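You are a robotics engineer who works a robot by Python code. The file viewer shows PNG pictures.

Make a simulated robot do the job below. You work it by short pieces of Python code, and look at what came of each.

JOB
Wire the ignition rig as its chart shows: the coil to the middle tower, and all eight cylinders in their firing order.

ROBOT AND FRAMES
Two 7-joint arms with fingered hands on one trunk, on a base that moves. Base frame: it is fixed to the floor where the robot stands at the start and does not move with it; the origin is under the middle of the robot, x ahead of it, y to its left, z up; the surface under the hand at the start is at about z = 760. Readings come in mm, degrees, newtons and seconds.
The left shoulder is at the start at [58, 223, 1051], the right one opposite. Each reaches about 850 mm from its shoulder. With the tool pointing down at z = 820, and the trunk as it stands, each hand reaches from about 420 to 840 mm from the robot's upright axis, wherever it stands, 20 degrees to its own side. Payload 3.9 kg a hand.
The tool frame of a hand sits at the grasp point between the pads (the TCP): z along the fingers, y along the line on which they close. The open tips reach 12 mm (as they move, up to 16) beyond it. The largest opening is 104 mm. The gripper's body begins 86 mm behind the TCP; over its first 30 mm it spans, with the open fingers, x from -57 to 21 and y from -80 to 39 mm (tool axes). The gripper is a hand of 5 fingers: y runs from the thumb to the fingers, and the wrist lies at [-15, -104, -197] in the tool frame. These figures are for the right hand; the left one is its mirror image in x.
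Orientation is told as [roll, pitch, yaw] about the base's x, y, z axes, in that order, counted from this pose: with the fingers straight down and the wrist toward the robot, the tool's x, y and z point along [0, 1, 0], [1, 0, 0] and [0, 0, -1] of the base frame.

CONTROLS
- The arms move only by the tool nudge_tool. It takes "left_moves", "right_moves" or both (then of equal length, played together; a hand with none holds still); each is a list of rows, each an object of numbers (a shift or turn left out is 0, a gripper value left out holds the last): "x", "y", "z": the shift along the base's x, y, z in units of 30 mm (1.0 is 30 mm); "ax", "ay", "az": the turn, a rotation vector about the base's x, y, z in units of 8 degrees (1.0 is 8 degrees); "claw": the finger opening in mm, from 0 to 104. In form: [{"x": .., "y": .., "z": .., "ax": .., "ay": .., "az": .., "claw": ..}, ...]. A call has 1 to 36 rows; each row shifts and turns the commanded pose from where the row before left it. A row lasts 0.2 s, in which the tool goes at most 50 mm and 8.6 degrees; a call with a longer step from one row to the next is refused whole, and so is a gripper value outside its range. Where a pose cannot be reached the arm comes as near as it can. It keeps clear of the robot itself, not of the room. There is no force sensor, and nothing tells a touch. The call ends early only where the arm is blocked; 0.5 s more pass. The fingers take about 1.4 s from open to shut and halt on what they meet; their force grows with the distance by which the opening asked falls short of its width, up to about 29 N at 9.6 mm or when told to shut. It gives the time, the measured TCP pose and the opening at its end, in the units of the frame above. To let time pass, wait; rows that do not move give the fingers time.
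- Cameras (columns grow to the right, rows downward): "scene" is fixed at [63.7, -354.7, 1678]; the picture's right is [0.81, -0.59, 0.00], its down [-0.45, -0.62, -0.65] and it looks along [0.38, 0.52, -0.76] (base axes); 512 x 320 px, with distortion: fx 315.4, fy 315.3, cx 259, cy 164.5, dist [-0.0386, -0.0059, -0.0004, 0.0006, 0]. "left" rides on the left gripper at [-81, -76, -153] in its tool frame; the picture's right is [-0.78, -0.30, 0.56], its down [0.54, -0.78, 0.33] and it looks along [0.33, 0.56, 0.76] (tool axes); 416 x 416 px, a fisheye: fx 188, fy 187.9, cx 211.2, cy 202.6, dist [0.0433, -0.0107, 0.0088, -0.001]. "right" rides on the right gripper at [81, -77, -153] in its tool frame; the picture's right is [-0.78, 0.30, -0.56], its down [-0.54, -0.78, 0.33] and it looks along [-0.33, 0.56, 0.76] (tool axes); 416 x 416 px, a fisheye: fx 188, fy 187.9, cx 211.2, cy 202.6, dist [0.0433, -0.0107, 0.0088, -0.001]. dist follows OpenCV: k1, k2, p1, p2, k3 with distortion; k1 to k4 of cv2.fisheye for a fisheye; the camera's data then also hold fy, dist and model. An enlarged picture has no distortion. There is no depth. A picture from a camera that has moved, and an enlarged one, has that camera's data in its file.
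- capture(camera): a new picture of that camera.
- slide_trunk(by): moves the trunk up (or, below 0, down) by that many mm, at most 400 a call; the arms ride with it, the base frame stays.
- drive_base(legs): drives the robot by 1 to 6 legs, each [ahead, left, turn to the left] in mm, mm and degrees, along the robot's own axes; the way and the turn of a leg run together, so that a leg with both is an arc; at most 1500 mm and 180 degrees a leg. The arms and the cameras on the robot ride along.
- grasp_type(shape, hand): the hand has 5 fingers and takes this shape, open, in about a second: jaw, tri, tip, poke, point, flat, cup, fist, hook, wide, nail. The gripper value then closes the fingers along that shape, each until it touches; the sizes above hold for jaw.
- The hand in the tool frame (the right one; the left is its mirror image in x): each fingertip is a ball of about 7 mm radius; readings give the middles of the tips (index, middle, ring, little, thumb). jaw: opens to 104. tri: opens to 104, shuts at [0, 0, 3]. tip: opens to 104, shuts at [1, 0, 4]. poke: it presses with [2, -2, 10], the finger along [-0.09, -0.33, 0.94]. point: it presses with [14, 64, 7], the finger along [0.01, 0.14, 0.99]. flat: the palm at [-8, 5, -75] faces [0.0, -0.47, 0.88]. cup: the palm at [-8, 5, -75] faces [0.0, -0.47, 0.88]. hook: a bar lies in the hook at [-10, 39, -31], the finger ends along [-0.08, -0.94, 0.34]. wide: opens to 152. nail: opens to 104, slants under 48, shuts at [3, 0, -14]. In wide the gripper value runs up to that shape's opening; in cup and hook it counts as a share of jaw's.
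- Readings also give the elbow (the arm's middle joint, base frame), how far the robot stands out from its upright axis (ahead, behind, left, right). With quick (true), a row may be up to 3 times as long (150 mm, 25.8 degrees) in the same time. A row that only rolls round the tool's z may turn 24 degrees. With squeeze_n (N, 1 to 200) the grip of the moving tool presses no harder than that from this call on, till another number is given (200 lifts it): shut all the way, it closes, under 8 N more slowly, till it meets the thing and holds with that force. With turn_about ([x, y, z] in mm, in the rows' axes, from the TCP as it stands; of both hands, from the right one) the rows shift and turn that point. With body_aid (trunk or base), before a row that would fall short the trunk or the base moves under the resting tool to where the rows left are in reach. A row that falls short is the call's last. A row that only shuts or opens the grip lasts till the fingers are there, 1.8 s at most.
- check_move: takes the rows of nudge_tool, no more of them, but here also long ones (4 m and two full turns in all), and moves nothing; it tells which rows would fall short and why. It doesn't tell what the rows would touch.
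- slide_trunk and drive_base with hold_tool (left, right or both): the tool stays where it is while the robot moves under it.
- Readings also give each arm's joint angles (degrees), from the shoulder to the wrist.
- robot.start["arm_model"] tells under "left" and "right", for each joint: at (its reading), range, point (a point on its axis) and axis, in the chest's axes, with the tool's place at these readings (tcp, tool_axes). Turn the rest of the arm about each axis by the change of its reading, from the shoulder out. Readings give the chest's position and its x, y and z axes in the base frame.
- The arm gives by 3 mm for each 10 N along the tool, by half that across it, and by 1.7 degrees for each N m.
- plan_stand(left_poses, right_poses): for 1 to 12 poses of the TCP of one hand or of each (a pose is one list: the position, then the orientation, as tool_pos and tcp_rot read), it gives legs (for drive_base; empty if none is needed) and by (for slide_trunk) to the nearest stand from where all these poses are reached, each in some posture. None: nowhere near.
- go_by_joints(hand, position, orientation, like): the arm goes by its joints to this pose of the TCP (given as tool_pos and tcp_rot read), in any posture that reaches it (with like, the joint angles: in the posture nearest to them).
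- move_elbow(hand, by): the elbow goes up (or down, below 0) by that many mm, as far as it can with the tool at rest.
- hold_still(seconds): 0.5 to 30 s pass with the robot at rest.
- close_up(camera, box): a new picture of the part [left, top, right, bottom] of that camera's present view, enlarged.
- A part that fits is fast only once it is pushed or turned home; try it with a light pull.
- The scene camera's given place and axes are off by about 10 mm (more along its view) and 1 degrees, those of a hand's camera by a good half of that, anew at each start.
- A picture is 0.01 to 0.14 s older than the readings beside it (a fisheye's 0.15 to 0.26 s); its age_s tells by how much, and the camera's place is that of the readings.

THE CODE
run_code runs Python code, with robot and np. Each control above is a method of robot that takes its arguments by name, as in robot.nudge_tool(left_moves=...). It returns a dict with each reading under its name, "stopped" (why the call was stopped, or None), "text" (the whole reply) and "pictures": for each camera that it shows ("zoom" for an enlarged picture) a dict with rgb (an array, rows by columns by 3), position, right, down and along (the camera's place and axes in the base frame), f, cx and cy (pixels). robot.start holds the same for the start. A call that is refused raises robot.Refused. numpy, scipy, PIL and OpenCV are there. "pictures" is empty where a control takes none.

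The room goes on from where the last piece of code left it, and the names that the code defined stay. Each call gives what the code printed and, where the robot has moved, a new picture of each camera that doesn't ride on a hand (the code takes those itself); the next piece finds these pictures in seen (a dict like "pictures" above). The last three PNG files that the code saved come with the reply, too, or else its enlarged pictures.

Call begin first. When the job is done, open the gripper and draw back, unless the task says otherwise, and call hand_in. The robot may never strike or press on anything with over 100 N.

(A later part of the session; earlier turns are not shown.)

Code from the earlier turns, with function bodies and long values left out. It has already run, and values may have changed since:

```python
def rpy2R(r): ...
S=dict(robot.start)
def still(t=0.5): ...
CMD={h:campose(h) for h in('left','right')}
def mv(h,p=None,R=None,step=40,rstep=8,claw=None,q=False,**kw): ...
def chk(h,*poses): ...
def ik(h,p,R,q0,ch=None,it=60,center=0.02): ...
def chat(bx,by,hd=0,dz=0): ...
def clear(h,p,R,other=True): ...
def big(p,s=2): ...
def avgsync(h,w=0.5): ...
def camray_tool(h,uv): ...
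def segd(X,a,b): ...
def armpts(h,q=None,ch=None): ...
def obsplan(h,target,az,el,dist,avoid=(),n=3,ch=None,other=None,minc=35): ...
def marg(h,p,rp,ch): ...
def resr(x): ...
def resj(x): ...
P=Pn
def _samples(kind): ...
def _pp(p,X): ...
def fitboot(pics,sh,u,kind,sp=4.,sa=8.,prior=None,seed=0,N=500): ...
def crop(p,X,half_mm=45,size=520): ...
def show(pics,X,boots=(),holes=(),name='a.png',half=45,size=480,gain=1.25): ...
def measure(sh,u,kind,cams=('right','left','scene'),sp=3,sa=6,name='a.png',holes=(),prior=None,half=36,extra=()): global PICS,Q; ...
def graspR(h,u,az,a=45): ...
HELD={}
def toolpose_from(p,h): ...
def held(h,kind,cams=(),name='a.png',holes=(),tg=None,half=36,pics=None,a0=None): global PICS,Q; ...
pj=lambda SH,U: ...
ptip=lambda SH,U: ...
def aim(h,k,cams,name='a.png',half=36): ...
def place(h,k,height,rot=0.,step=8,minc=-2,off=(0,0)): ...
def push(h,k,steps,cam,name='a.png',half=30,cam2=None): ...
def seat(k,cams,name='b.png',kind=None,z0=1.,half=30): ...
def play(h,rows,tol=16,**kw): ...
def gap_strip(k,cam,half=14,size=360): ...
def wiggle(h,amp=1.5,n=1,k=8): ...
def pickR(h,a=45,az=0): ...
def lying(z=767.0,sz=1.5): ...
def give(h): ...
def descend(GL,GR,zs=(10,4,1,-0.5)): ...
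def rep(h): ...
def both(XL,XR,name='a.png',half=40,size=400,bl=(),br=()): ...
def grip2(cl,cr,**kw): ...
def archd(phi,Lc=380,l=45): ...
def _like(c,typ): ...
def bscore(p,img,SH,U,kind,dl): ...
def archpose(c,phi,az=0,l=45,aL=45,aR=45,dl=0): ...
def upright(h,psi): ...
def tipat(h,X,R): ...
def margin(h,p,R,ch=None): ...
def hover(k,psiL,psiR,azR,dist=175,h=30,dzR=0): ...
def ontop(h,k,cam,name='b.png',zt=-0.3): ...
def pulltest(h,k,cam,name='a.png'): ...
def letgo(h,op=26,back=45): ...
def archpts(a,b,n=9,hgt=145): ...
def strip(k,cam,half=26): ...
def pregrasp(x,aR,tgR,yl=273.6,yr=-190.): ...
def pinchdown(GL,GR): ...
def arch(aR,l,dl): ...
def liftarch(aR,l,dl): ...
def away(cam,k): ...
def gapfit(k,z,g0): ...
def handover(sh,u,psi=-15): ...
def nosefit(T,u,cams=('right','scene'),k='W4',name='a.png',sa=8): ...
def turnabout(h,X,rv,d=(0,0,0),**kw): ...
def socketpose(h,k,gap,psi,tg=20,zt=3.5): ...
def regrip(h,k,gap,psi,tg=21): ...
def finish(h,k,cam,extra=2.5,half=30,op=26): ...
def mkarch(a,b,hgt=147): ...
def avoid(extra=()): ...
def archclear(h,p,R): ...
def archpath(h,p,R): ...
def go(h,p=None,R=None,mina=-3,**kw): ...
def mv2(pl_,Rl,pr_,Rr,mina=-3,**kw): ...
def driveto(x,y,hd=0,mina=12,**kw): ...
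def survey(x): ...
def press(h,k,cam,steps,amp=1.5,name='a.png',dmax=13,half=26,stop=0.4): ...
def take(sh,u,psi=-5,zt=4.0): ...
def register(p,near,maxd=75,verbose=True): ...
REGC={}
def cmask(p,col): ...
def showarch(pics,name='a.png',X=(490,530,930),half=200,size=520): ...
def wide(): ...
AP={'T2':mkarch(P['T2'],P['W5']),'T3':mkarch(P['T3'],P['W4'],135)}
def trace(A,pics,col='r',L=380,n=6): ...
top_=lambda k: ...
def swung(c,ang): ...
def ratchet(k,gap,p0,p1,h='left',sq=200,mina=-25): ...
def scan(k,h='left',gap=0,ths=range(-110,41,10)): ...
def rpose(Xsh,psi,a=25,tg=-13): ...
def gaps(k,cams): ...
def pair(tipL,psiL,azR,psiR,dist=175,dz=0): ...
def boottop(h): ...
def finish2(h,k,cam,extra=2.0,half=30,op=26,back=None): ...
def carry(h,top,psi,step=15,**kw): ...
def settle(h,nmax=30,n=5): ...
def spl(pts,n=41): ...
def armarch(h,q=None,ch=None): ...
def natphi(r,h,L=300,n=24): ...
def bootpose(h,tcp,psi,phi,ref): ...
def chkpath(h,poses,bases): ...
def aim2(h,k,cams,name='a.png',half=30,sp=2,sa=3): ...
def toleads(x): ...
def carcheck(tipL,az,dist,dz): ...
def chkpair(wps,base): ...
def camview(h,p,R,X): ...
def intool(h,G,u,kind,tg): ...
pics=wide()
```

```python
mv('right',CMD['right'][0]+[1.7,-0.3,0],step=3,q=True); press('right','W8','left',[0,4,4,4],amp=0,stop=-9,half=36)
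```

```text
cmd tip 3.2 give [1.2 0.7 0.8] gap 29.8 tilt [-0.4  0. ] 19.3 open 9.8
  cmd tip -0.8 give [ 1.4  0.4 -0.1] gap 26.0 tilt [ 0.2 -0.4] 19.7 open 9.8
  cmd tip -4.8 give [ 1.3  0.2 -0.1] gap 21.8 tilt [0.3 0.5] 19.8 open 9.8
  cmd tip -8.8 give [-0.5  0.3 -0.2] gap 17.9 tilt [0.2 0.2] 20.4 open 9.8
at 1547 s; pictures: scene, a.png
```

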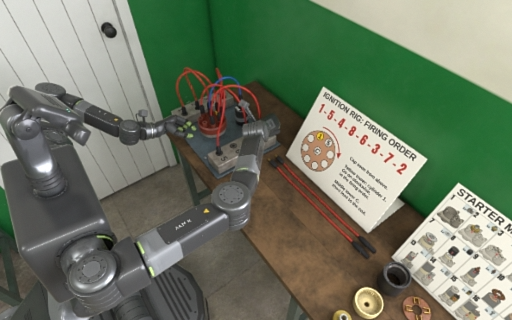

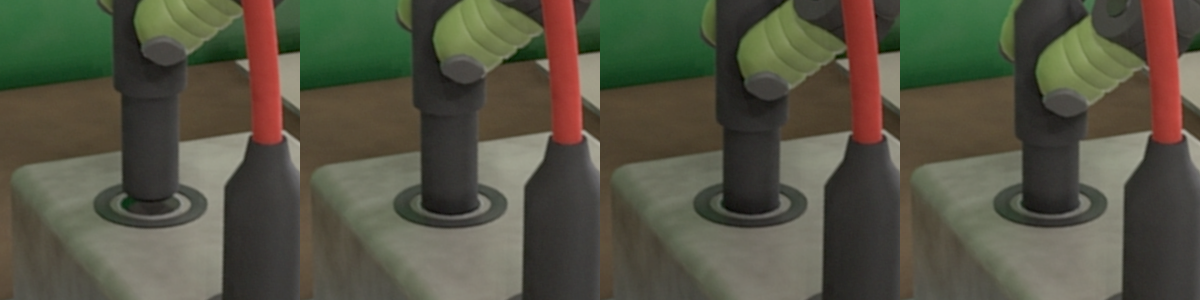

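```python
press('right','W8','left',[7,6,5,4,3,3],amp=1.2,stop=0.5,half=30,dmax=11)
```

```text
cmd tip -15.8 give [1.4 0.4 2. ] gap 11.7 tilt [0.2 1.9] 20.0 open 8.4
  cmd tip -21.8 give [ 0.3 -0.2  4.6] gap 9.1 tilt [0.5 1.6] 20.8 open 8.5
  cmd tip -26.8 give [-0.2  0.8  8.2] gap 8.6 tilt [0.3 1. ] 20.5 open 8.4
  cmd tip -30.8 give [0.1 1.4 9.4] gap 5.1 tilt [0.5 1.2] 20.2 open 8.3
  cmd tip -33.8 give [-0.   0.2  7. ] gap 0.4 tilt [0.3 1.6] 19.2 open 8.5
at 1564 s; pictures: scene, a.png
```

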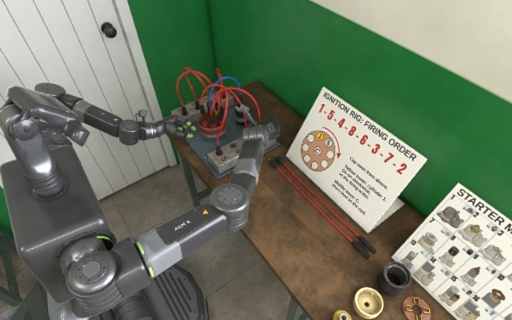

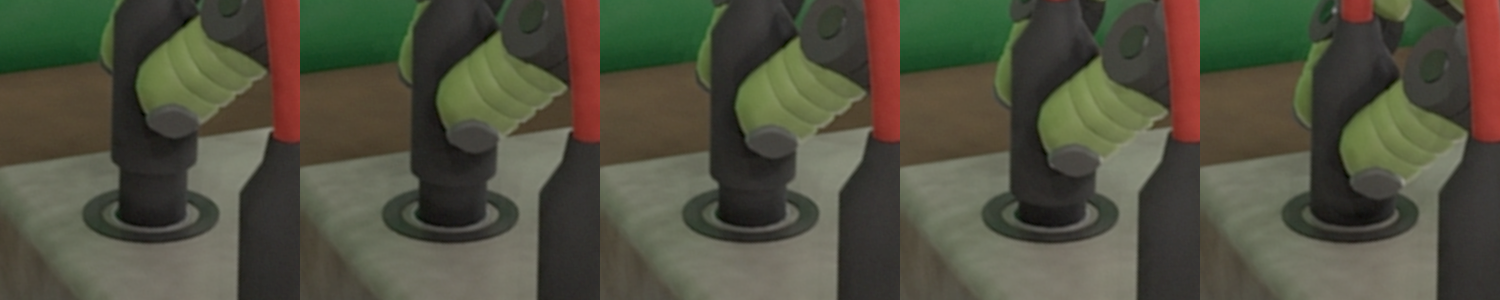

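```python
finish2('right','W8','left',extra=3.0,op=34,back=[-4,-42,28])
gaps('W8',['left'])
go('right',[560,270,920],step=25,q=True); still(0.5)
pics=wide()
AP['T4']=trace(mkarch(P['T4'],P['W8'],hgt=155),pics); AP['T7']=trace(AP['T7'],pics); print(np.round(AP['T4'][::5]).tolist()); print(np.round(AP['T7'][::5]).tolist()); showarch(pics,X=(500,470,950),half=170,name='b.png')
```

```text
cmd tip -36.8 give [0.6 0.9 8.4] gap -0.4 tilt [0.7 1.3] 19.1 open 8.8
  cmd tip -27.9 give [ 0.1 -0.2  0.5] gap -0.3 tilt [0.9 1.2] 18.2 open 8.8
  cmd tip -24.4 give [ 0.8  0.8 -2. ] gap -0.3 tilt [0.8 1.3] 17.9 open 8.4
  cmd tip -26.9 give [0.7 0.8 0.4] gap -0.2 tilt [0.7 1.4] 17.6 open 8.3
right open 33.3 [[0.2, 25.0, 4.0], [-9.3, -3.7, -49.0], [-0.6, -25.4, 2.4]]
W8 left [-0.3 -0.7 -0.3] 23.8
[[455.0, 489.0, 913.0], [464.0, 486.0, 960.0], [484.0, 473.0, 1003.0], [516.0, 448.0, 1027.0], [554.0, 424.0, 1019.0], [583.0, 403.0, 987.0], [592.0, 380.0, 946.0], [594.0, 371.0, 900.0], [607.0, 388.0, 857.0]]
[[455.0, 567.0, 912.0], [466.0, 561.0, 958.0], [493.0, 543.0, 992.0], [503.0, 506.0, 1018.0], [514.0, 461.0, 1021.0], [533.0, 427.0, 995.0], [543.0, 406.0, 952.0], [545.0, 394.0, 905.0], [543.0, 388.0, 857.0]]
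at 1574 s; pictures: scene, a.png, b.png
```

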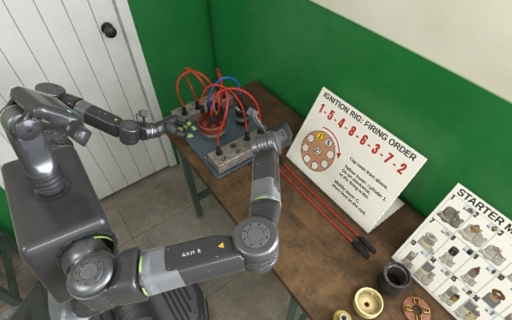

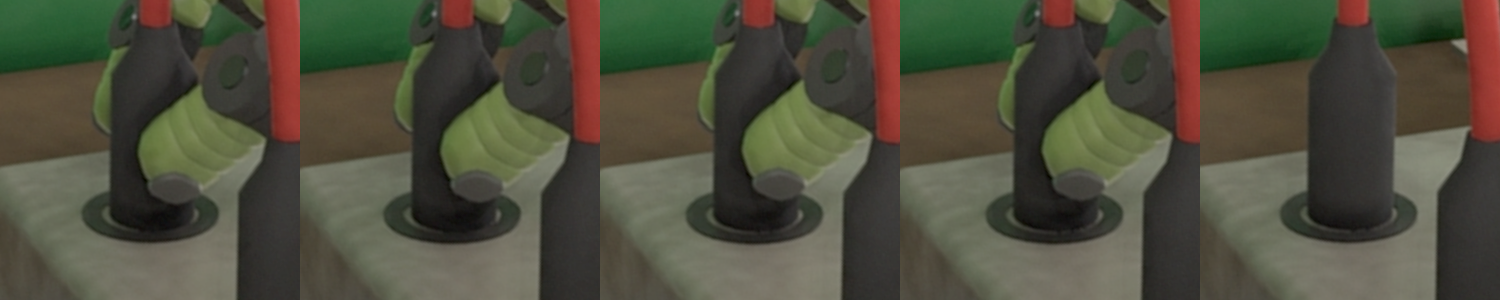

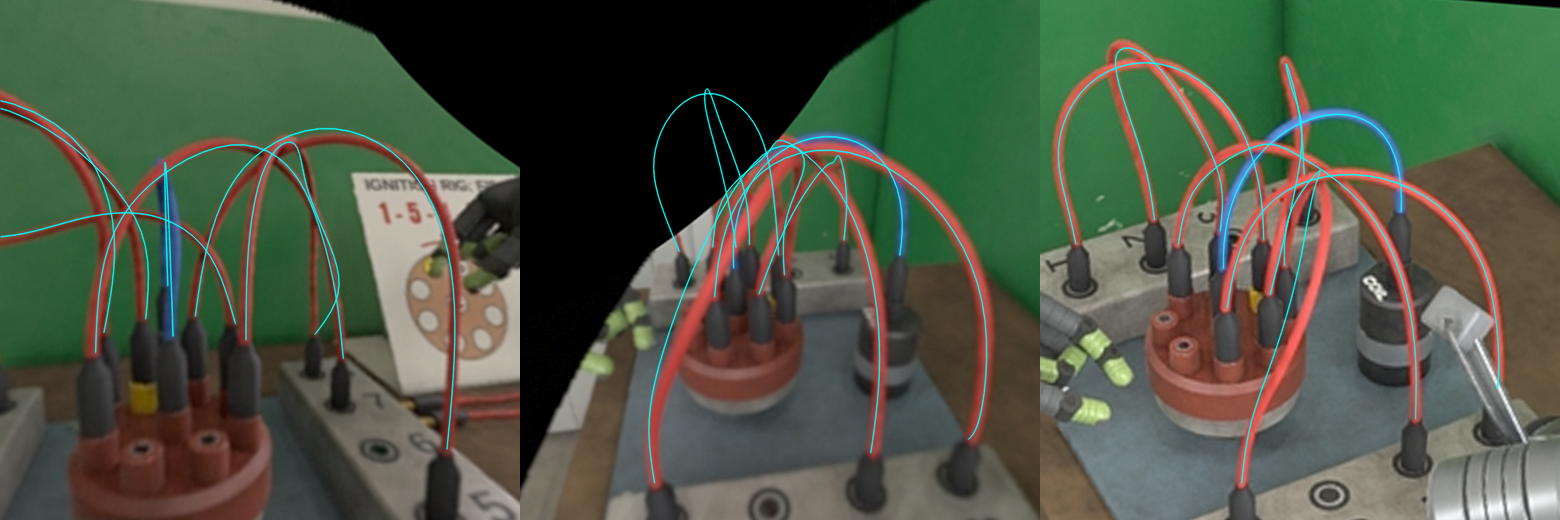

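```python
AP['T4']=spl([[455,489,913],[464,486,960],[484,473,1003],[516,448,1029],[554,424,1021],[583,405,990],[600,394,948],[606,389,902],[607,388,857]])
AP['T7']=spl([[455,567,912],[462,558,958],[474,537,999],[495,502,1024],[517,461,1021],[533,427,994],[542,405,951],[544,394,905],[543,388,857]])
AP['T2']=trace(AP['T2']+np.sin(np.linspace(0,np.pi,41))[:,None]*[8,-3,-5],pics); print(np.round(AP['T2'][::5]).tolist())
go('left',[355,530,950],rpy2R([-50,0,35]),step=25,q=True); go('left',[360,535,1100],rpy2R([-30,0,20]),step=30,q=True)
go('right',[510,150,1000],rpy2R([35,0,0]),step=35,q=True)
toleads(574)
for x in(574,604):
    for h,G in(('left',[x-10,254,768]),('right',[x-10,-170,768])):
        R=pickR(h); print(x,h,clear(h,np.array(G)-3.5*R[:,2],R,other=False)[:3], clear(h,np.array(G)+[6,0,85],pickR(h,30),other=False)[:1],clear(h,np.array([x+15,300 if h=='left' else -235,935.]),rpy2R([5,5,10] if h=='left' else [0,5,-10]),other=False)[:1])
```

```text
[[510.0, 512.0, 912.0], [512.0, 502.0, 960.0], [521.0, 477.0, 1001.0], [509.0, 442.0, 1027.0], [482.0, 403.0, 1024.0], [457.0, 377.0, 994.0], [435.0, 374.0, 951.0], [421.0, 382.0, 905.0], [415.0, 388.0, 857.0]]
base [-16.4, 27.5, -0.1] [ 470.   321.  1125.1] [ 468.9 -214.9 1100.6]
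574 left [(0, 'index', 'table'), (42, 'indexK', 'chart'), (76, 'littleK', 'bankR')] [(79, 'indexK', 'chart')] [(103, 'indexK', 'chart')]
574 right [(0, 'index', 'table'), (42, 'indexK', 'chart'), (67, 'littleK', 'parts')] [(70, 'ringK', 'parts')] [(73, 'index', 'parts')]
604 left [(0, 'index', 'table'), (16, 'indexK', 'chart'), (76, 'littleK', 'bankR')] [(53, 'indexK', 'chart')] [(78, 'indexK', 'chart')]
604 right [(0, 'index', 'table'), (16, 'indexK', 'chart'), (67, 'littleK', 'parts')] [(53, 'indexK', 'chart')] [(73, 'index', 'parts')]
at 1586 s; pictures: scene
```

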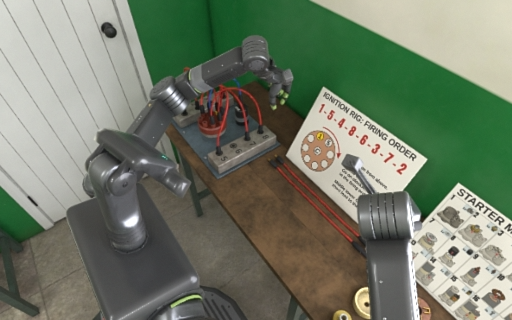

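```python
print(armarch('left'))
for p,R in ((np.array([589,300,935.]),rpy2R([5,5,10])),(np.array([570,259,853.]),pickR('left',30)),(np.array([564,254,770.]),pickR('left'))):
    q,e,m,pts=ik('left',p,R,S['left_joint angles'],None,it=50); print(round(e),round(m),armarch('left',q,None),pts[3].round())
GL,GR=pregrasp(573,45,20); print(GL,GR,armarch('left'))
```

```text
(119, 'T2')
0 30 (74, 'T2') [ 277.  474. 1081.]
0 24 (65, 'T2') [ 311.  432. 1062.]
0 18 (47, 'T2') [ 333.  385. 1011.]
[571.9 273.6 768. ] [-0.01, 1.0, 0.004] [36.0]
[ 574.8 -190.   768.1] [-0.006, -1.0, 0.012] [37.9]
[568.1 254.6 768.3] [ 571.4 -170.1  767.8] (45, 'T2')
at 1594 s; pictures: scene, a.png
```

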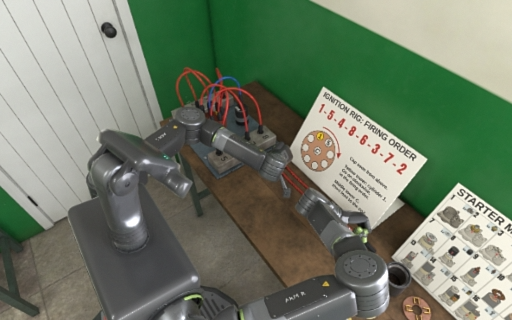

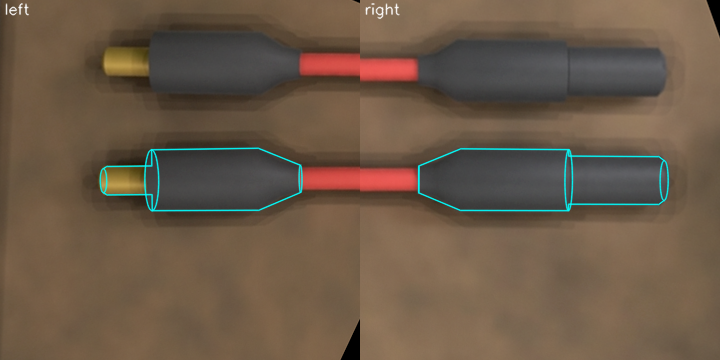

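```python
GL,GR=pinchdown(GL-[0,2,0],GR+[0,0,0.5]); print(armarch('left'))
a=intool('left',GL+[10,0,0],[0,1,0],'pin',19); b=intool('right',GR+[10,0,0],[0,-1,0],'plug',20)
```

```text
12 [ 1.7 -0.9 -0.3] [ 2.3 -0.1  0.7] [-0.7, 18.8, 4.0] [-0.8, 19.1, 3.8]
6 [-0.3  0.7  0.7] [ 1.7 -0.1  2.7] [-0.7, 18.8, 4.0] [0.4, 18.1, 4.3]
5 [ 0.5 -0.1  0.8] [2.5 0.3 1.2] [-0.2, 19.6, 3.6] [0.4, 20.7, 3.8]
2.5 [0.3 0.3 0.9] [1.8 1.1 2. ] [-0.6, 19.8, 4.5] [0.4, 20.7, 3.8]
-1.5 [ 1.6 -0.7  2. ] [1.  1.4 3.4] [0.5, 18.9, 3.2] [0.4, 16.2, 4.2]
(46, 'T2')
left grip at 22.6 axis pt [-0.4  1.6  3.6] [19.4]
right grip at 8.3 axis pt [1.8 5.4 4.6] [13.8]
at 1602 s; pictures: scene, c.png
```

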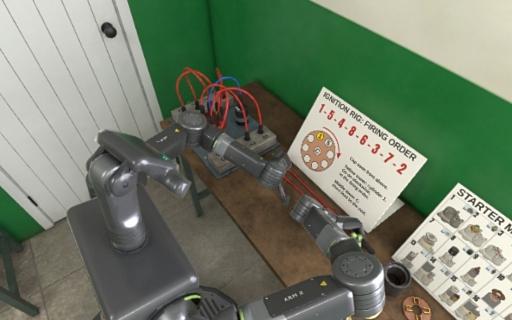

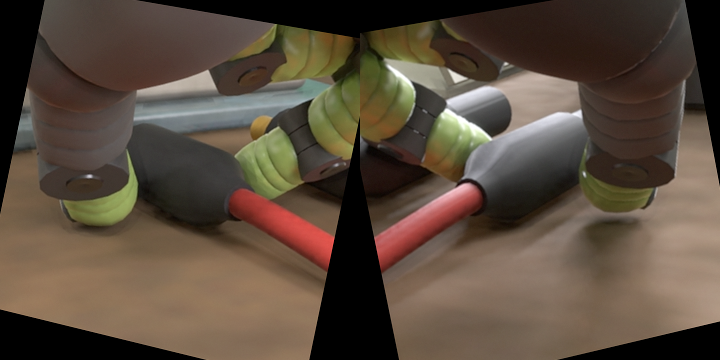

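```python
mv2(CMD['left'][0]+[0,1,0],None,CMD['right'][0]+[-4,0,0],None,step=2,minc=-8); still(0.5); print(give('left'),give('right'),S['right_fingertips'][0],S['right_fingertips'][4])
GR=GR-[4,0,0]; both(GL,GR,name='c.png',size=360)
```

```text
[0.8 0.2 1.1] [ 2.3 -0.2  2.1] [0.6, 20.9, 5.3] [0.6, -20.5, 2.8]
at 1603 s; pictures: scene, c.png
```

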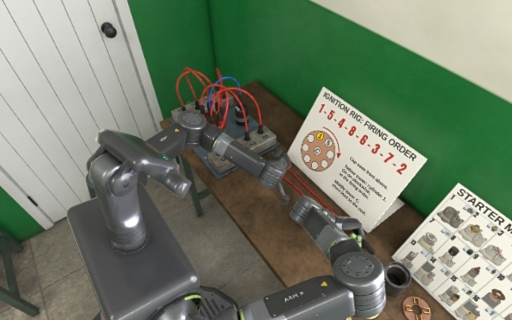

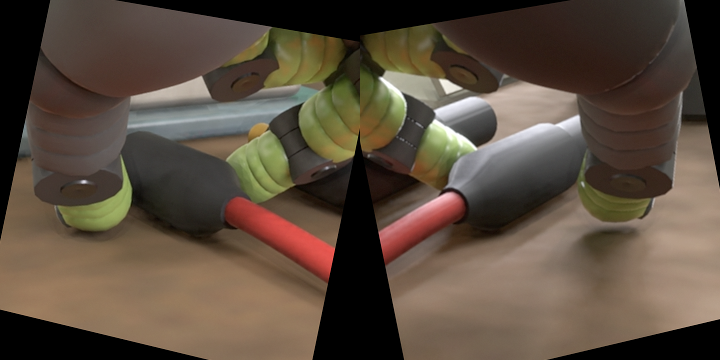

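```python
mv2(None,None,CMD['right'][0]+[0,0,-0.8],None,step=2,minc=-8)
liftarch(45,45,0)
```

```text
open 10.1 8.2
left held a=45.5 side=-2.6 grip=21.5 axis pt [-1.1  1.   3.2] sh [418.4 159.6 978.2] u [-0.047, 0.029, -0.998] [23.3, 37.7]
right held a=47.1 side=-5.0 grip=19.2 axis pt [-0.6  0.3  1.4] sh [418.3 -23.4 982. ] u [-0.087, 0.005, -0.996] [27.0, 41.8]
8.9 9.4
at 1615 s; pictures: scene, a.png
```

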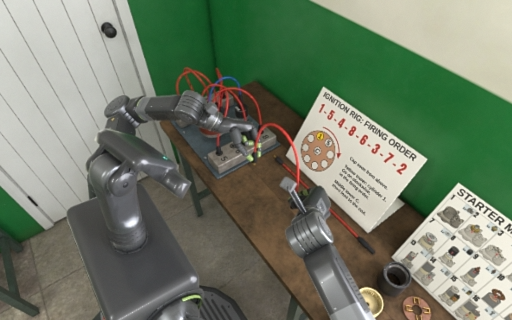

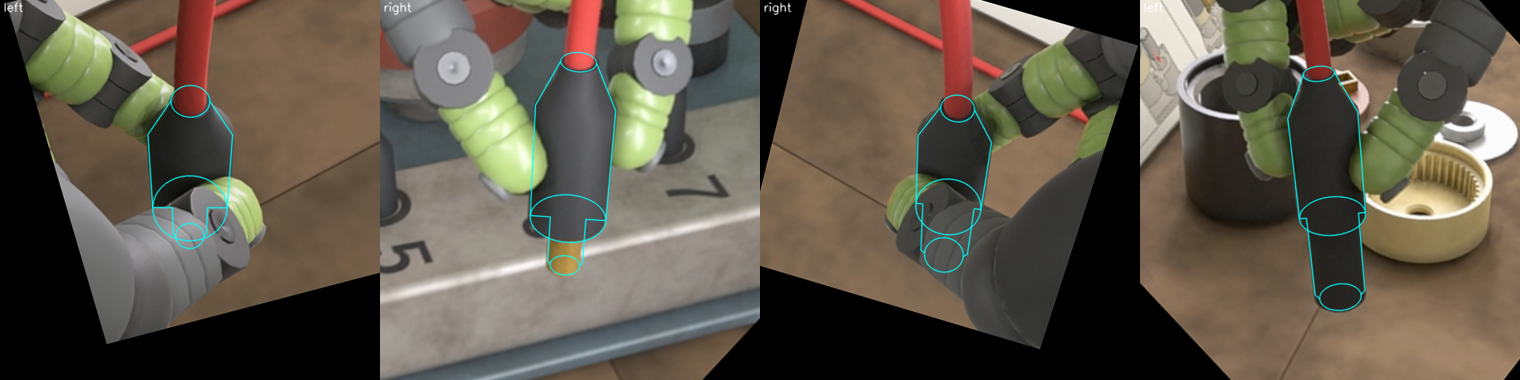

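```python
scan('T5',ths=range(-50,1,10))
for ps in(0,10,20,30):
    print(ps,[archclear('right',*socketpose('right','W6',g,ps,19))[:2] for g in(0,40)],[margin('right',*socketpose('right','W6',10,ps,19),chat(*b)) for b in((-130,200),(-125,250),(-110,320))])
W=[([385,330,1065],10,-75,0,178,0),([375,470,1060],45,-55,5,180,10),([385,503,980],62,-55,10,195,25),([405,508,920],65,-60,12,188,35),(P['T5']+[-3,0,15],65,-68,12,180,25)]
chkpair(W,(-130,215))
```

```text
T5 left -50 [(5, 'indexK', 'T7'), (9, 'indexK', 'T7')] (11, 'index', 'bootC') (9, 'ringK', 'cap')
T5 left -40 [(13, 'indexK', 'T7'), (17, 'indexK', 'T7')] (12, 'index', 'bootC') (9, 'index', 'cap')
T5 left -30 [(22, 'indexK', 'T7'), (20, 'index', 'K')] (14, 'index', 'bootC') (9, 'index', 'cap')
T5 left -20 [(26, 'thumb', 'T4'), (19, 'thumb', 'T4')] (13, 'thumb', 'bootT4') (9, 'index', 'cap')
T5 left -10 [(24, 'thumb', 'T4'), (16, 'thumb', 'T4')] (10, 'thumb', 'bootT4') (9, 'index', 'cap')
T5 left 0 [(22, 'thumb', 'T4'), (13, 'thumb', 'T4')] (7, 'thumb', 'bootT4') (9, 'index', 'cap')
0 [[(23, 'thumbK', 'T2'), (28, 'thumbK', 'bootW5')], [(15, 'thumbK', 'T2'), (35, 'indexK', 'T7')]] [29, 29, 30]
10 [[(22, 'indexK', 'T7'), (25, 'indexK', 'bootW7')], [(24, 'thumbK', 'T2'), (27, 'indexK', 'T7')]] [30, 38, 48]
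20 [[(14, 'indexK', 'T7'), (19, 'indexK', 'bootW7')], [(19, 'indexK', 'T7'), (32, 'thumbK', 'T2')]] [28, 36, 36]
30 [[(6, 'indexK', 'T7'), (14, 'indexK', 'bootW7')], [(11, 'indexK', 'T7'), (36, 'ringK', 'bootW7')]] [12, 14, 15]
([385, 330, 1065], 10, -75, 0, 178, 0) 
     ([383.0, 333.0, 1102.0], (100, 'littleP', 'T2'), 0, 28, (235, 'T1')) 
     ([431.0, 158.0, 1100.0], (230, 'index', 'T2'), 0, 41, (406, 'T2')) cable None
([375, 470, 1060], 45, -55, 5, 180, 10) 
     ([372.0, 471.0, 1097.0], (102, 'littleP', 'T2'), 0, 17, (285, 'T1')) 
     ([478.0, 322.0, 1105.0], (99, 'thumb', 'T2'), 0, 38, (275, 'T2')) cable (74, 'T2')
([385, 503, 980], 62, -55, 10, 195, 25) 
     ([382.0, 503.0, 1017.0], (75, 'index', 'T7'), 0, 11, (252, 'T1')) 
     ([497.0, 343.0, 1040.0], (42, 'thumb', 'T2'), 0, 36, (216, 'T2')) cable (46, 'T2')
([405, 508, 920], 65, -60, 12, 188, 35) 
     ([402.0, 508.0, 957.0], (50, 'index', 'T4'), 0, 12, (218, 'T1')) 
     ([499.0, 345.0, 990.0], (31, 'thumb', 'T2'), 0, 36, (188, 'T2')) cable (45, 'T2')
(array([429.5, 511.7, 885.5]), 65, -68, 12, 180, 25) 
     ([426.0, 512.0, 922.0], (24, 'thumb', 'T4'), 0, 17, (188, 'T2')) 
     ([497.0, 344.0, 945.0], (32, 'thumb', 'T2'), 0, 37, (170, 'T2')) cable (28, 'T4')
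at 1615 s; pictures: none, as the robot has not moved
```

```python
mv2(CMD['left'][0]+[60,0,95],None,CMD['right'][0]+[60,0,95],None,step=20)
driveto(-128,215)
for w in W[:3]: mv2(*pair(*w),step=18,rstep=5)
settle('left',n=3); print(S['left_opening'],S['right_opening'])
held('left','pin',['right'],a0=45,half=40,name='b.png')
for w in W[3:]: mv2(*pair(*w),step=12,rstep=4,minc=8)
REGC.clear(); settle('left',n=3); aim('left','T5',['right','scene'],half=36); print(S['left_opening'],S['right_opening'])
pics=wide(); showarch(pics,X=(470,450,980),half=190,name='c.png')
```

```text
base [-133.1, 221.6, -0.2] [ 366.   348.5 1098.2] [ 369.2  168.2 1098.6]
thumb x [-0.4, 0.7, 0.0, 0.0]
8.4 9.3
left held a=46.8 side=0.5 grip=20.1 axis pt [-1.6  0.9  3.5] sh [388.2 501.9 998.1] u [0.044, 0.039, -0.998] [17.8, 38.4]
thumb x [-2.7, -2.7, -2.0]
  reg right ['T5'] [-1.   1.1  1. ]
  reg scene ['T5'] [0. 0. 0.]
left held a=47.7 side=-7.0 grip=19.5 axis pt [-1.5 -0.9  3.2] sh [429.1 509.8 901.3] u [-0.046, -0.122, -0.991] [15.7, 36.5, 28.6]
  tip-hole [-4.  -3.5 17. ] tilt [-2.6 -7. ]
9.0 9.4
at 1632 s; pictures: scene, b.png, a.png, c.png
```

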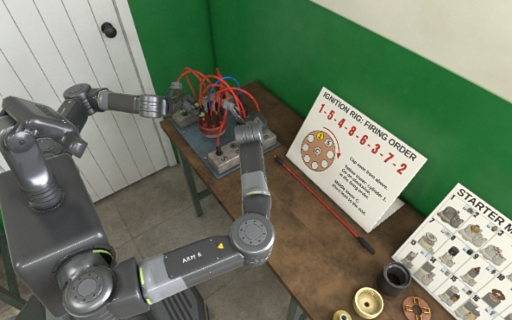

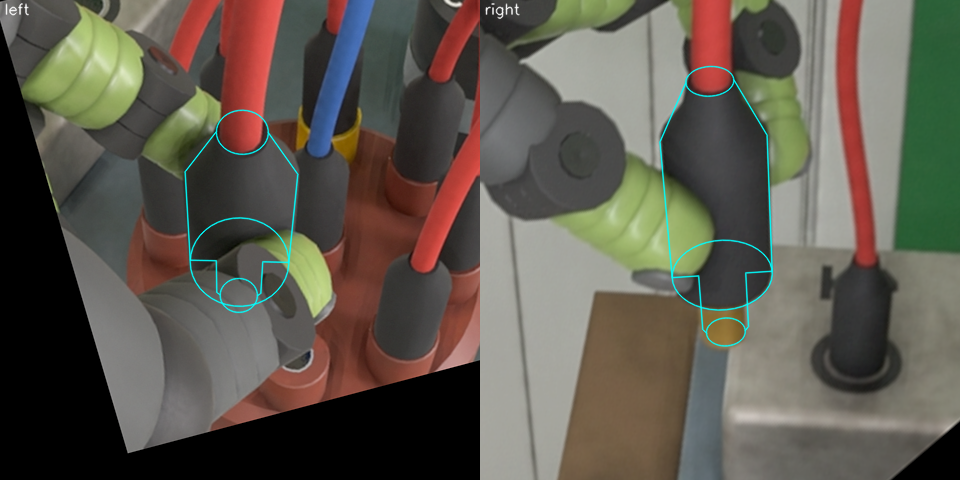

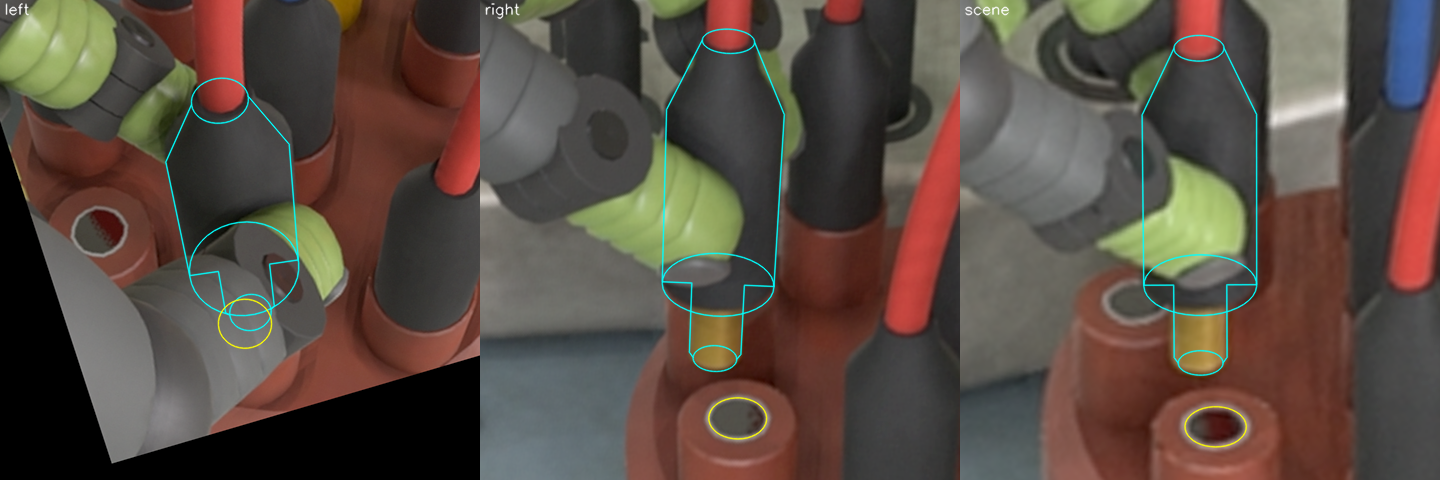

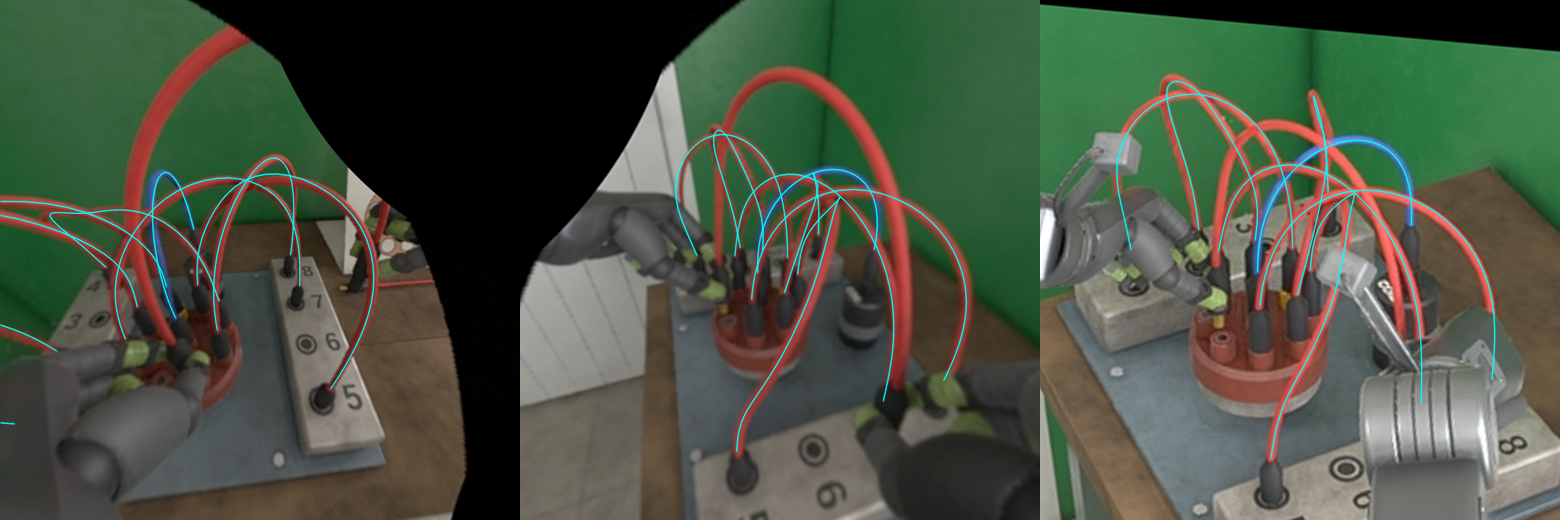

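```python
place('left','T5',6,rot=0.6,step=4); settle('left',n=3); aim('left','T5',['right','scene'],half=26,name='b.png'); aim2('left','T5',['right','scene'],half=22)
```

```text
thumb x [-2.0, -2.4, -0.7, 0.4, 0.4, 0.4]
  reg right ['T5'] [-1.1  1.1  1. ]
  reg scene ['T5'] [-0.1 -0.1 -0.2]
left held a=45.6 side=-3.3 grip=21.0 axis pt [-0.9 -0.5  2.8] sh [432.7 514.6 888.5] u [-0.023, 0.021, -1.0] [21.0, 34.0, 22.3]
  tip-hole [-0.   3.3  4. ] tilt [-1.3  1.2]
  tip-hole [0.2 4.1 3.2] tilt [-1.1  1.4] [34.1, 23.0] open 7.6
at 1637 s; pictures: scene, b.png, a.png
```

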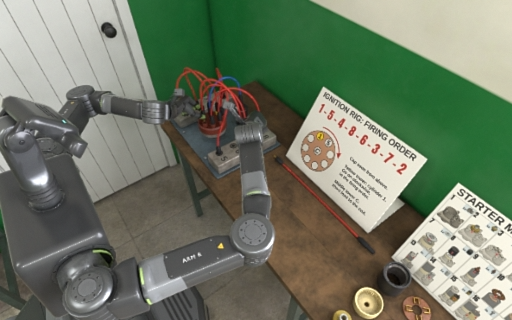

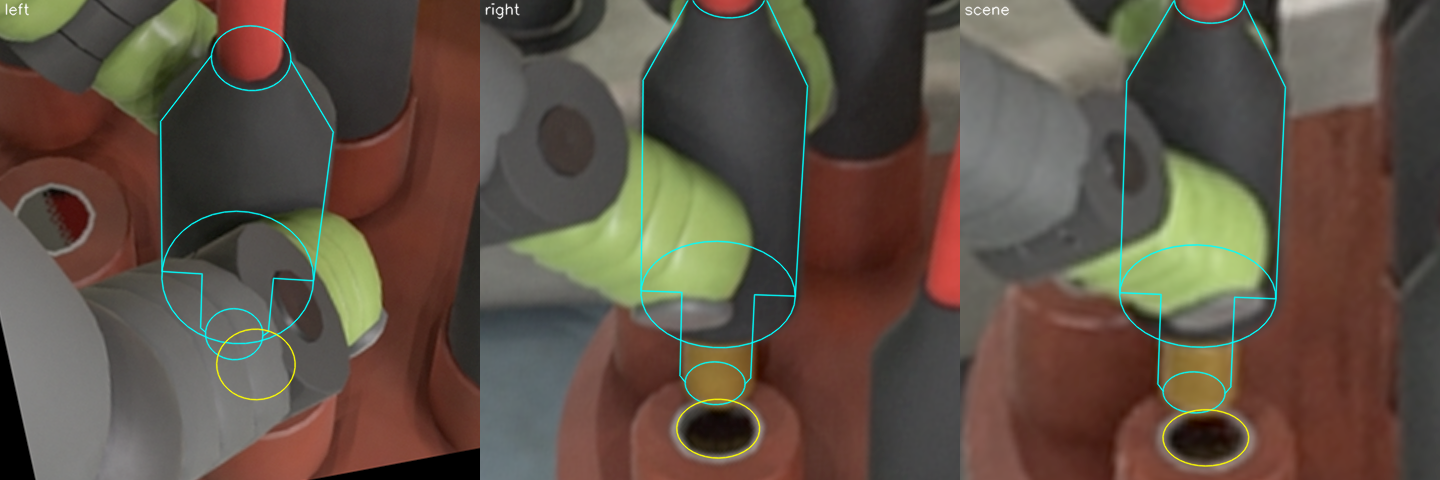

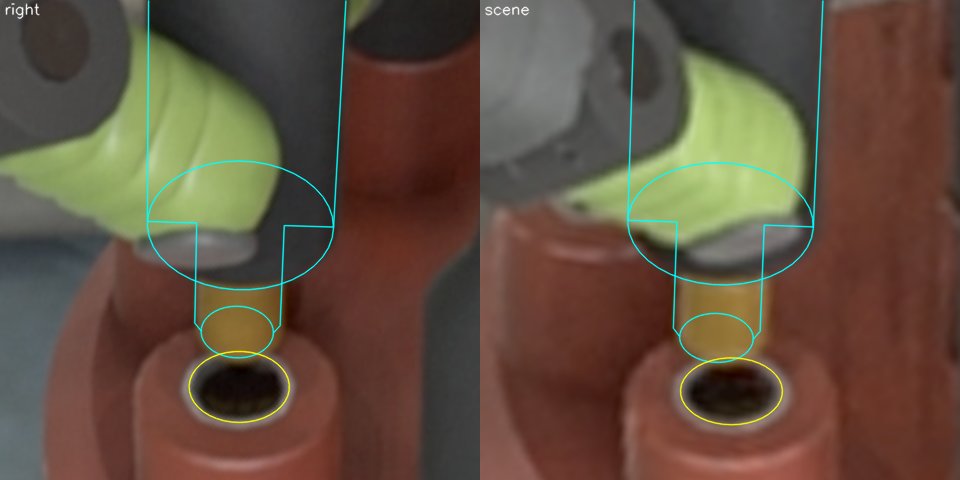

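```python
mv('left',CMD['left'][0]+[-0.4,-2.5,-2],step=2,q=True); settle('left',n=3); aim('left','T5',['right','scene'],half=26,name='b.png'); aim2('left','T5',['right','scene'],half=22)
```

```text
thumb x [0.4, 0.4, 0.4]
  reg right ['T5'] [-0.8  0.9  0.8]
  reg scene ['T5'] [ 0.  -0.1 -0.1]
left held a=46.3 side=-4.3 grip=22.1 axis pt [-1.1 -0.1  3. ] sh [431.7 512.3 886.1] u [-0.02, 0.0, -1.0] [19.5, 34.8, 21.3]
  tip-hole [-1.   0.6  1.6] tilt [-1.1  0. ]
  tip-hole [-0.8  1.8  0.5] tilt [-0.9 -0. ] [35.4, 22.6] open 7.6
at 1639 s; pictures: scene, b.png, a.png
```

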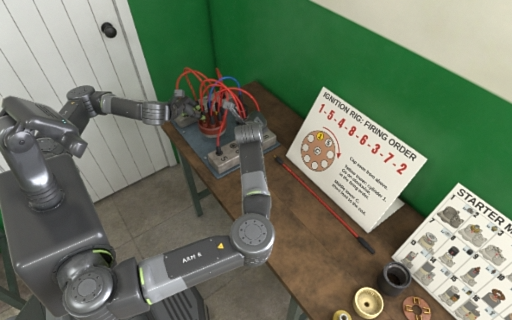

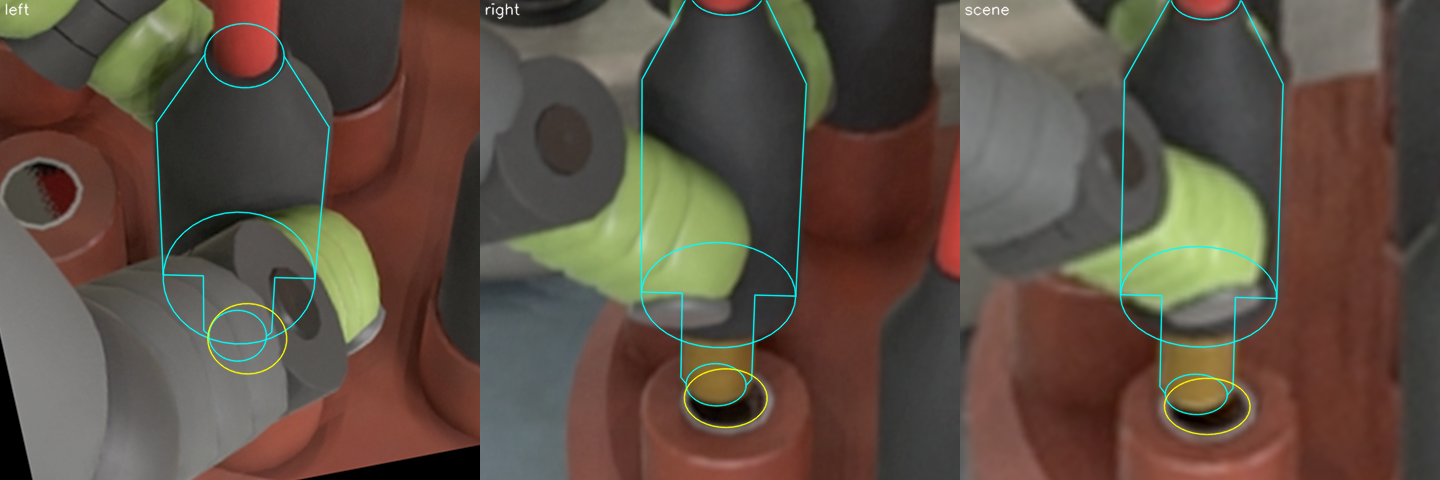

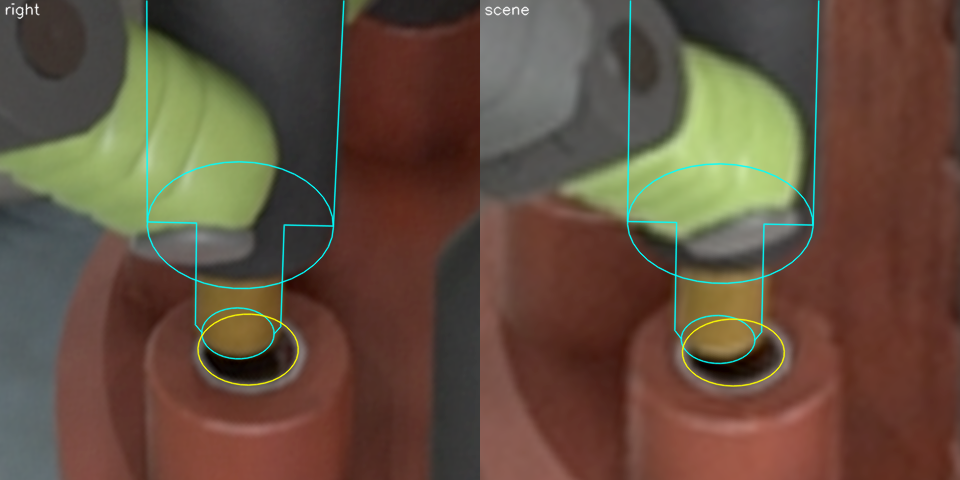

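```python
HELD['left']['st']+=CMD['left'][1].T@[0,-1.2,1.3]
mv('left',CMD['left'][0]+[0.7,-0.3,0],step=3,q=True); press('left','T5','scene',[3,3,3],amp=0,stop=-9)
```

```text
cmd tip -1.2 give [2.  1.9 0.2] gap 15.1 tilt [0.  2.8] 18.8 open 7.9
  cmd tip -4.2 give [1.9 3.6 1.1] gap 13.5 tilt [-0.5  2.8] 18.8 open 8.0
  cmd tip -7.2 give [1.5 1.1 1.9] gap 11.2 tilt [-0.1  3. ] 19.7 open 7.1
at 1642 s; pictures: scene, a.png
```

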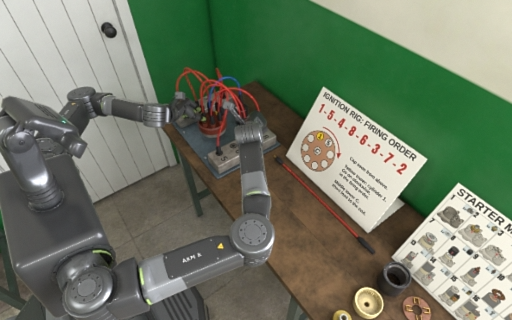

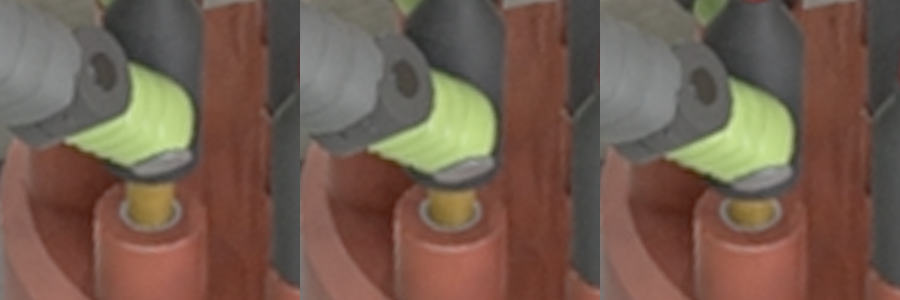

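```python
mv('left',CMD['left'][0]+[0.3,0.8,0],step=3,q=True); press('left','T5','scene',[3,4,4,4,3,3],amp=1.2,stop=1.3,dmax=10.5)
```

```text
cmd tip -10.2 give [0.8 0.7 1. ] gap 8.1 tilt [0.1 1.3] 19.8 open 6.6
  cmd tip -14.2 give [1.8 1.4 5. ] gap 6.5 tilt [-1.6  1.7] 17.9 open 7.2
  cmd tip -18.2 give [1.4 1.7 7.2] gap 4.8 tilt [-1.2  0.8] 18.1 open 7.2
  cmd tip -22.2 give [0.7 1.7 8.8] gap 3.5 tilt [-0.1  2.5] 17.8 open 7.2
  cmd tip -25.2 give [1.6 1.8 9.1] gap 1.2 tilt [0.6 2.7] 17.3 open 7.2
at 1659 s; pictures: scene, a.png
```

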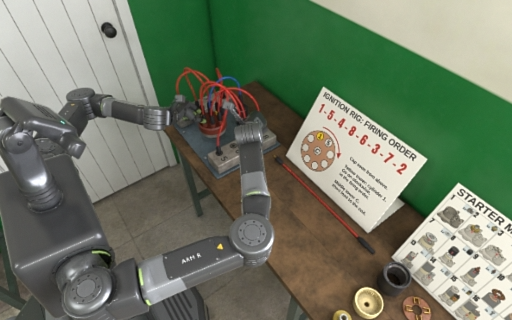

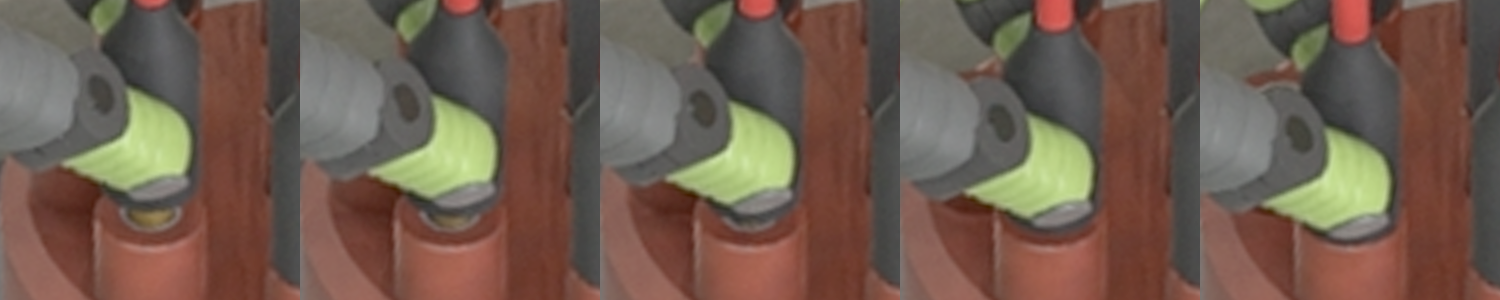

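```python
wiggle('left',1.2); finish2('left','T5','scene',extra=1.5,op=26,back=[-40,16,22])
gaps('T5',['right','scene'])
for p_,r_ in(([370,490,850],[-65,0,45]),([365,520,860],[-65,0,35]),([360,530,850],[-65,0,25]),([365,470,850],[-60,0,45])):
    p,R=np.array(p_,float),rpy2R(r_); print(p_,r_,camview('left',p,R,P['W6']),archclear('left',p,R)[0],clear('left',p,R)[0],chk('left',(p,R))[:50])
```

```text
cmd tip -26.7 give [ 1.7  1.9 10.3] gap 1.1 tilt [0.4 2.6] 15.9 open 7.9
  cmd tip -15.9 give [2.7 1.6 1.3] gap 1.2 tilt [0.5 2.7] 17.9 open 7.7
  cmd tip -12.4 give [ 1.6  1.1 -2.2] gap 0.7 tilt [0.2 2.1] 18.7 open 7.6
  cmd tip -14.9 give [1.6 1.6 0.4] gap 0.6 tilt [0.2 1.8] 18.2 open 7.7
left open 24.9 [[0.5, 20.2, 3.3], [9.0, -5.9, -50.3], [0.3, -20.8, 3.5]]
T5 right [-0.1 -0.3 -0.6] 39.1
T5 scene [-0.4  0.1  0.8] 22.4
[370, 490, 850] [-65, 0, 45] ('cam', [242.0, 510.0, 988.0], 'az -27 el 33 d 318 offaxis 23 selfocc 47') (41, 'index', 'bootT5') (29, 'index', 'cap') every row is in reach
[365, 520, 860] [-65, 0, 35] ('cam', [242.0, 562.0, 998.0], 'az -36 el 32 d 346 offaxis 23 selfocc 47') (41, 'index', 'bootT5') (28, 'index', 'cap') every row is in reach
[360, 530, 850] [-65, 0, 25] ('cam', [246.0, 593.0, 988.0], 'az -41 el 29 d 355 offaxis 20 selfocc 47') (50, 'index', 'bootT5') (32, 'index', 'cap') every row is in reach
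[365, 470, 850] [-60, 0, 45] ('cam', [246.0, 481.0, 997.0], 'az -22 el 36 d 310 offaxis 21 selfocc 47') (51, 'indexK', 'bootT5') (41, 'index', 'cap') every row is in reach
at 1669 s; pictures: scene, a.png
```

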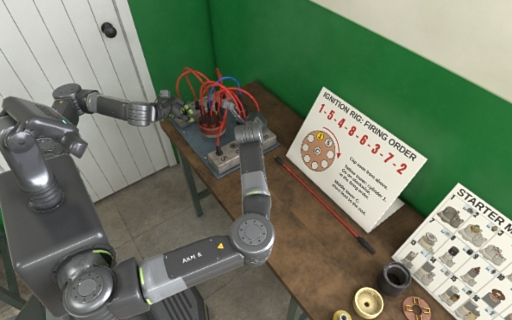

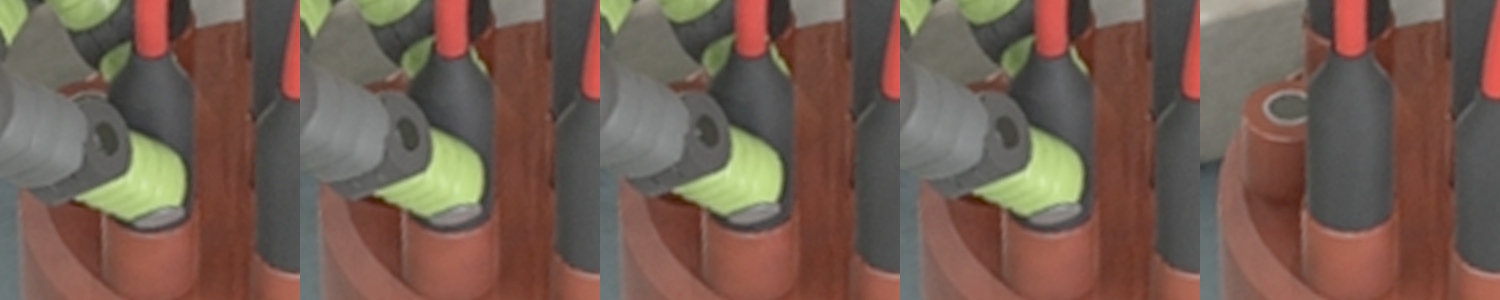

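```python
go('left',[372,528,905],rpy2R([-50,0,55]),step=15,q=True); go('left',[368,492,850],rpy2R([-65,0,45]),step=20,q=True); REGC.pop('left',None)
held('right','plug',['left'],a0=45,half=44,name='b.png')
carry('right',[487,358,915],10,step=6); settle('right',n=3); held('right','plug',['left'],a0=45,half=44,name='b.png')
carry('right',list(P['W6'][:2])+[815.3+68.5+14],10,step=5); settle('right',n=3); aim('right','W6',['left'],half=44,name='b.png'); print(S['right_opening'])
pics=wide(); showarch(pics,X=(480,450,950),half=170)
```

```text
right held a=46.3 side=-4.7 grip=16.5 axis pt [-2.  -2.  -0.1] sh [495.6 340.1 927.2] u [0.007, -0.013, -1.0] [22.0, 36.6]
thumb x [-0.5, -0.5, -0.5]
right held a=46.5 side=-3.7 grip=18.9 axis pt [-0.7  1.5  1.5] sh [490.1 359.3 872.3] u [0.02, -0.001, -1.0] [21.1, 46.3]
thumb x [-0.5, -0.5, -0.5]
  reg left ['W6'] [-0.2 -0.8  0.3]
right held a=47.6 side=-3.6 grip=19.1 axis pt [-1.   1.3  1.2] sh [478.2 387.1 856.1] u [0.002, 0.014, -1.0] [23.8, 44.6]
  tip-hole [-1.  -0.2 13.7] tilt [0.1 0.8]
9.4
at 1679 s; pictures: scene, b.png, a.png
```

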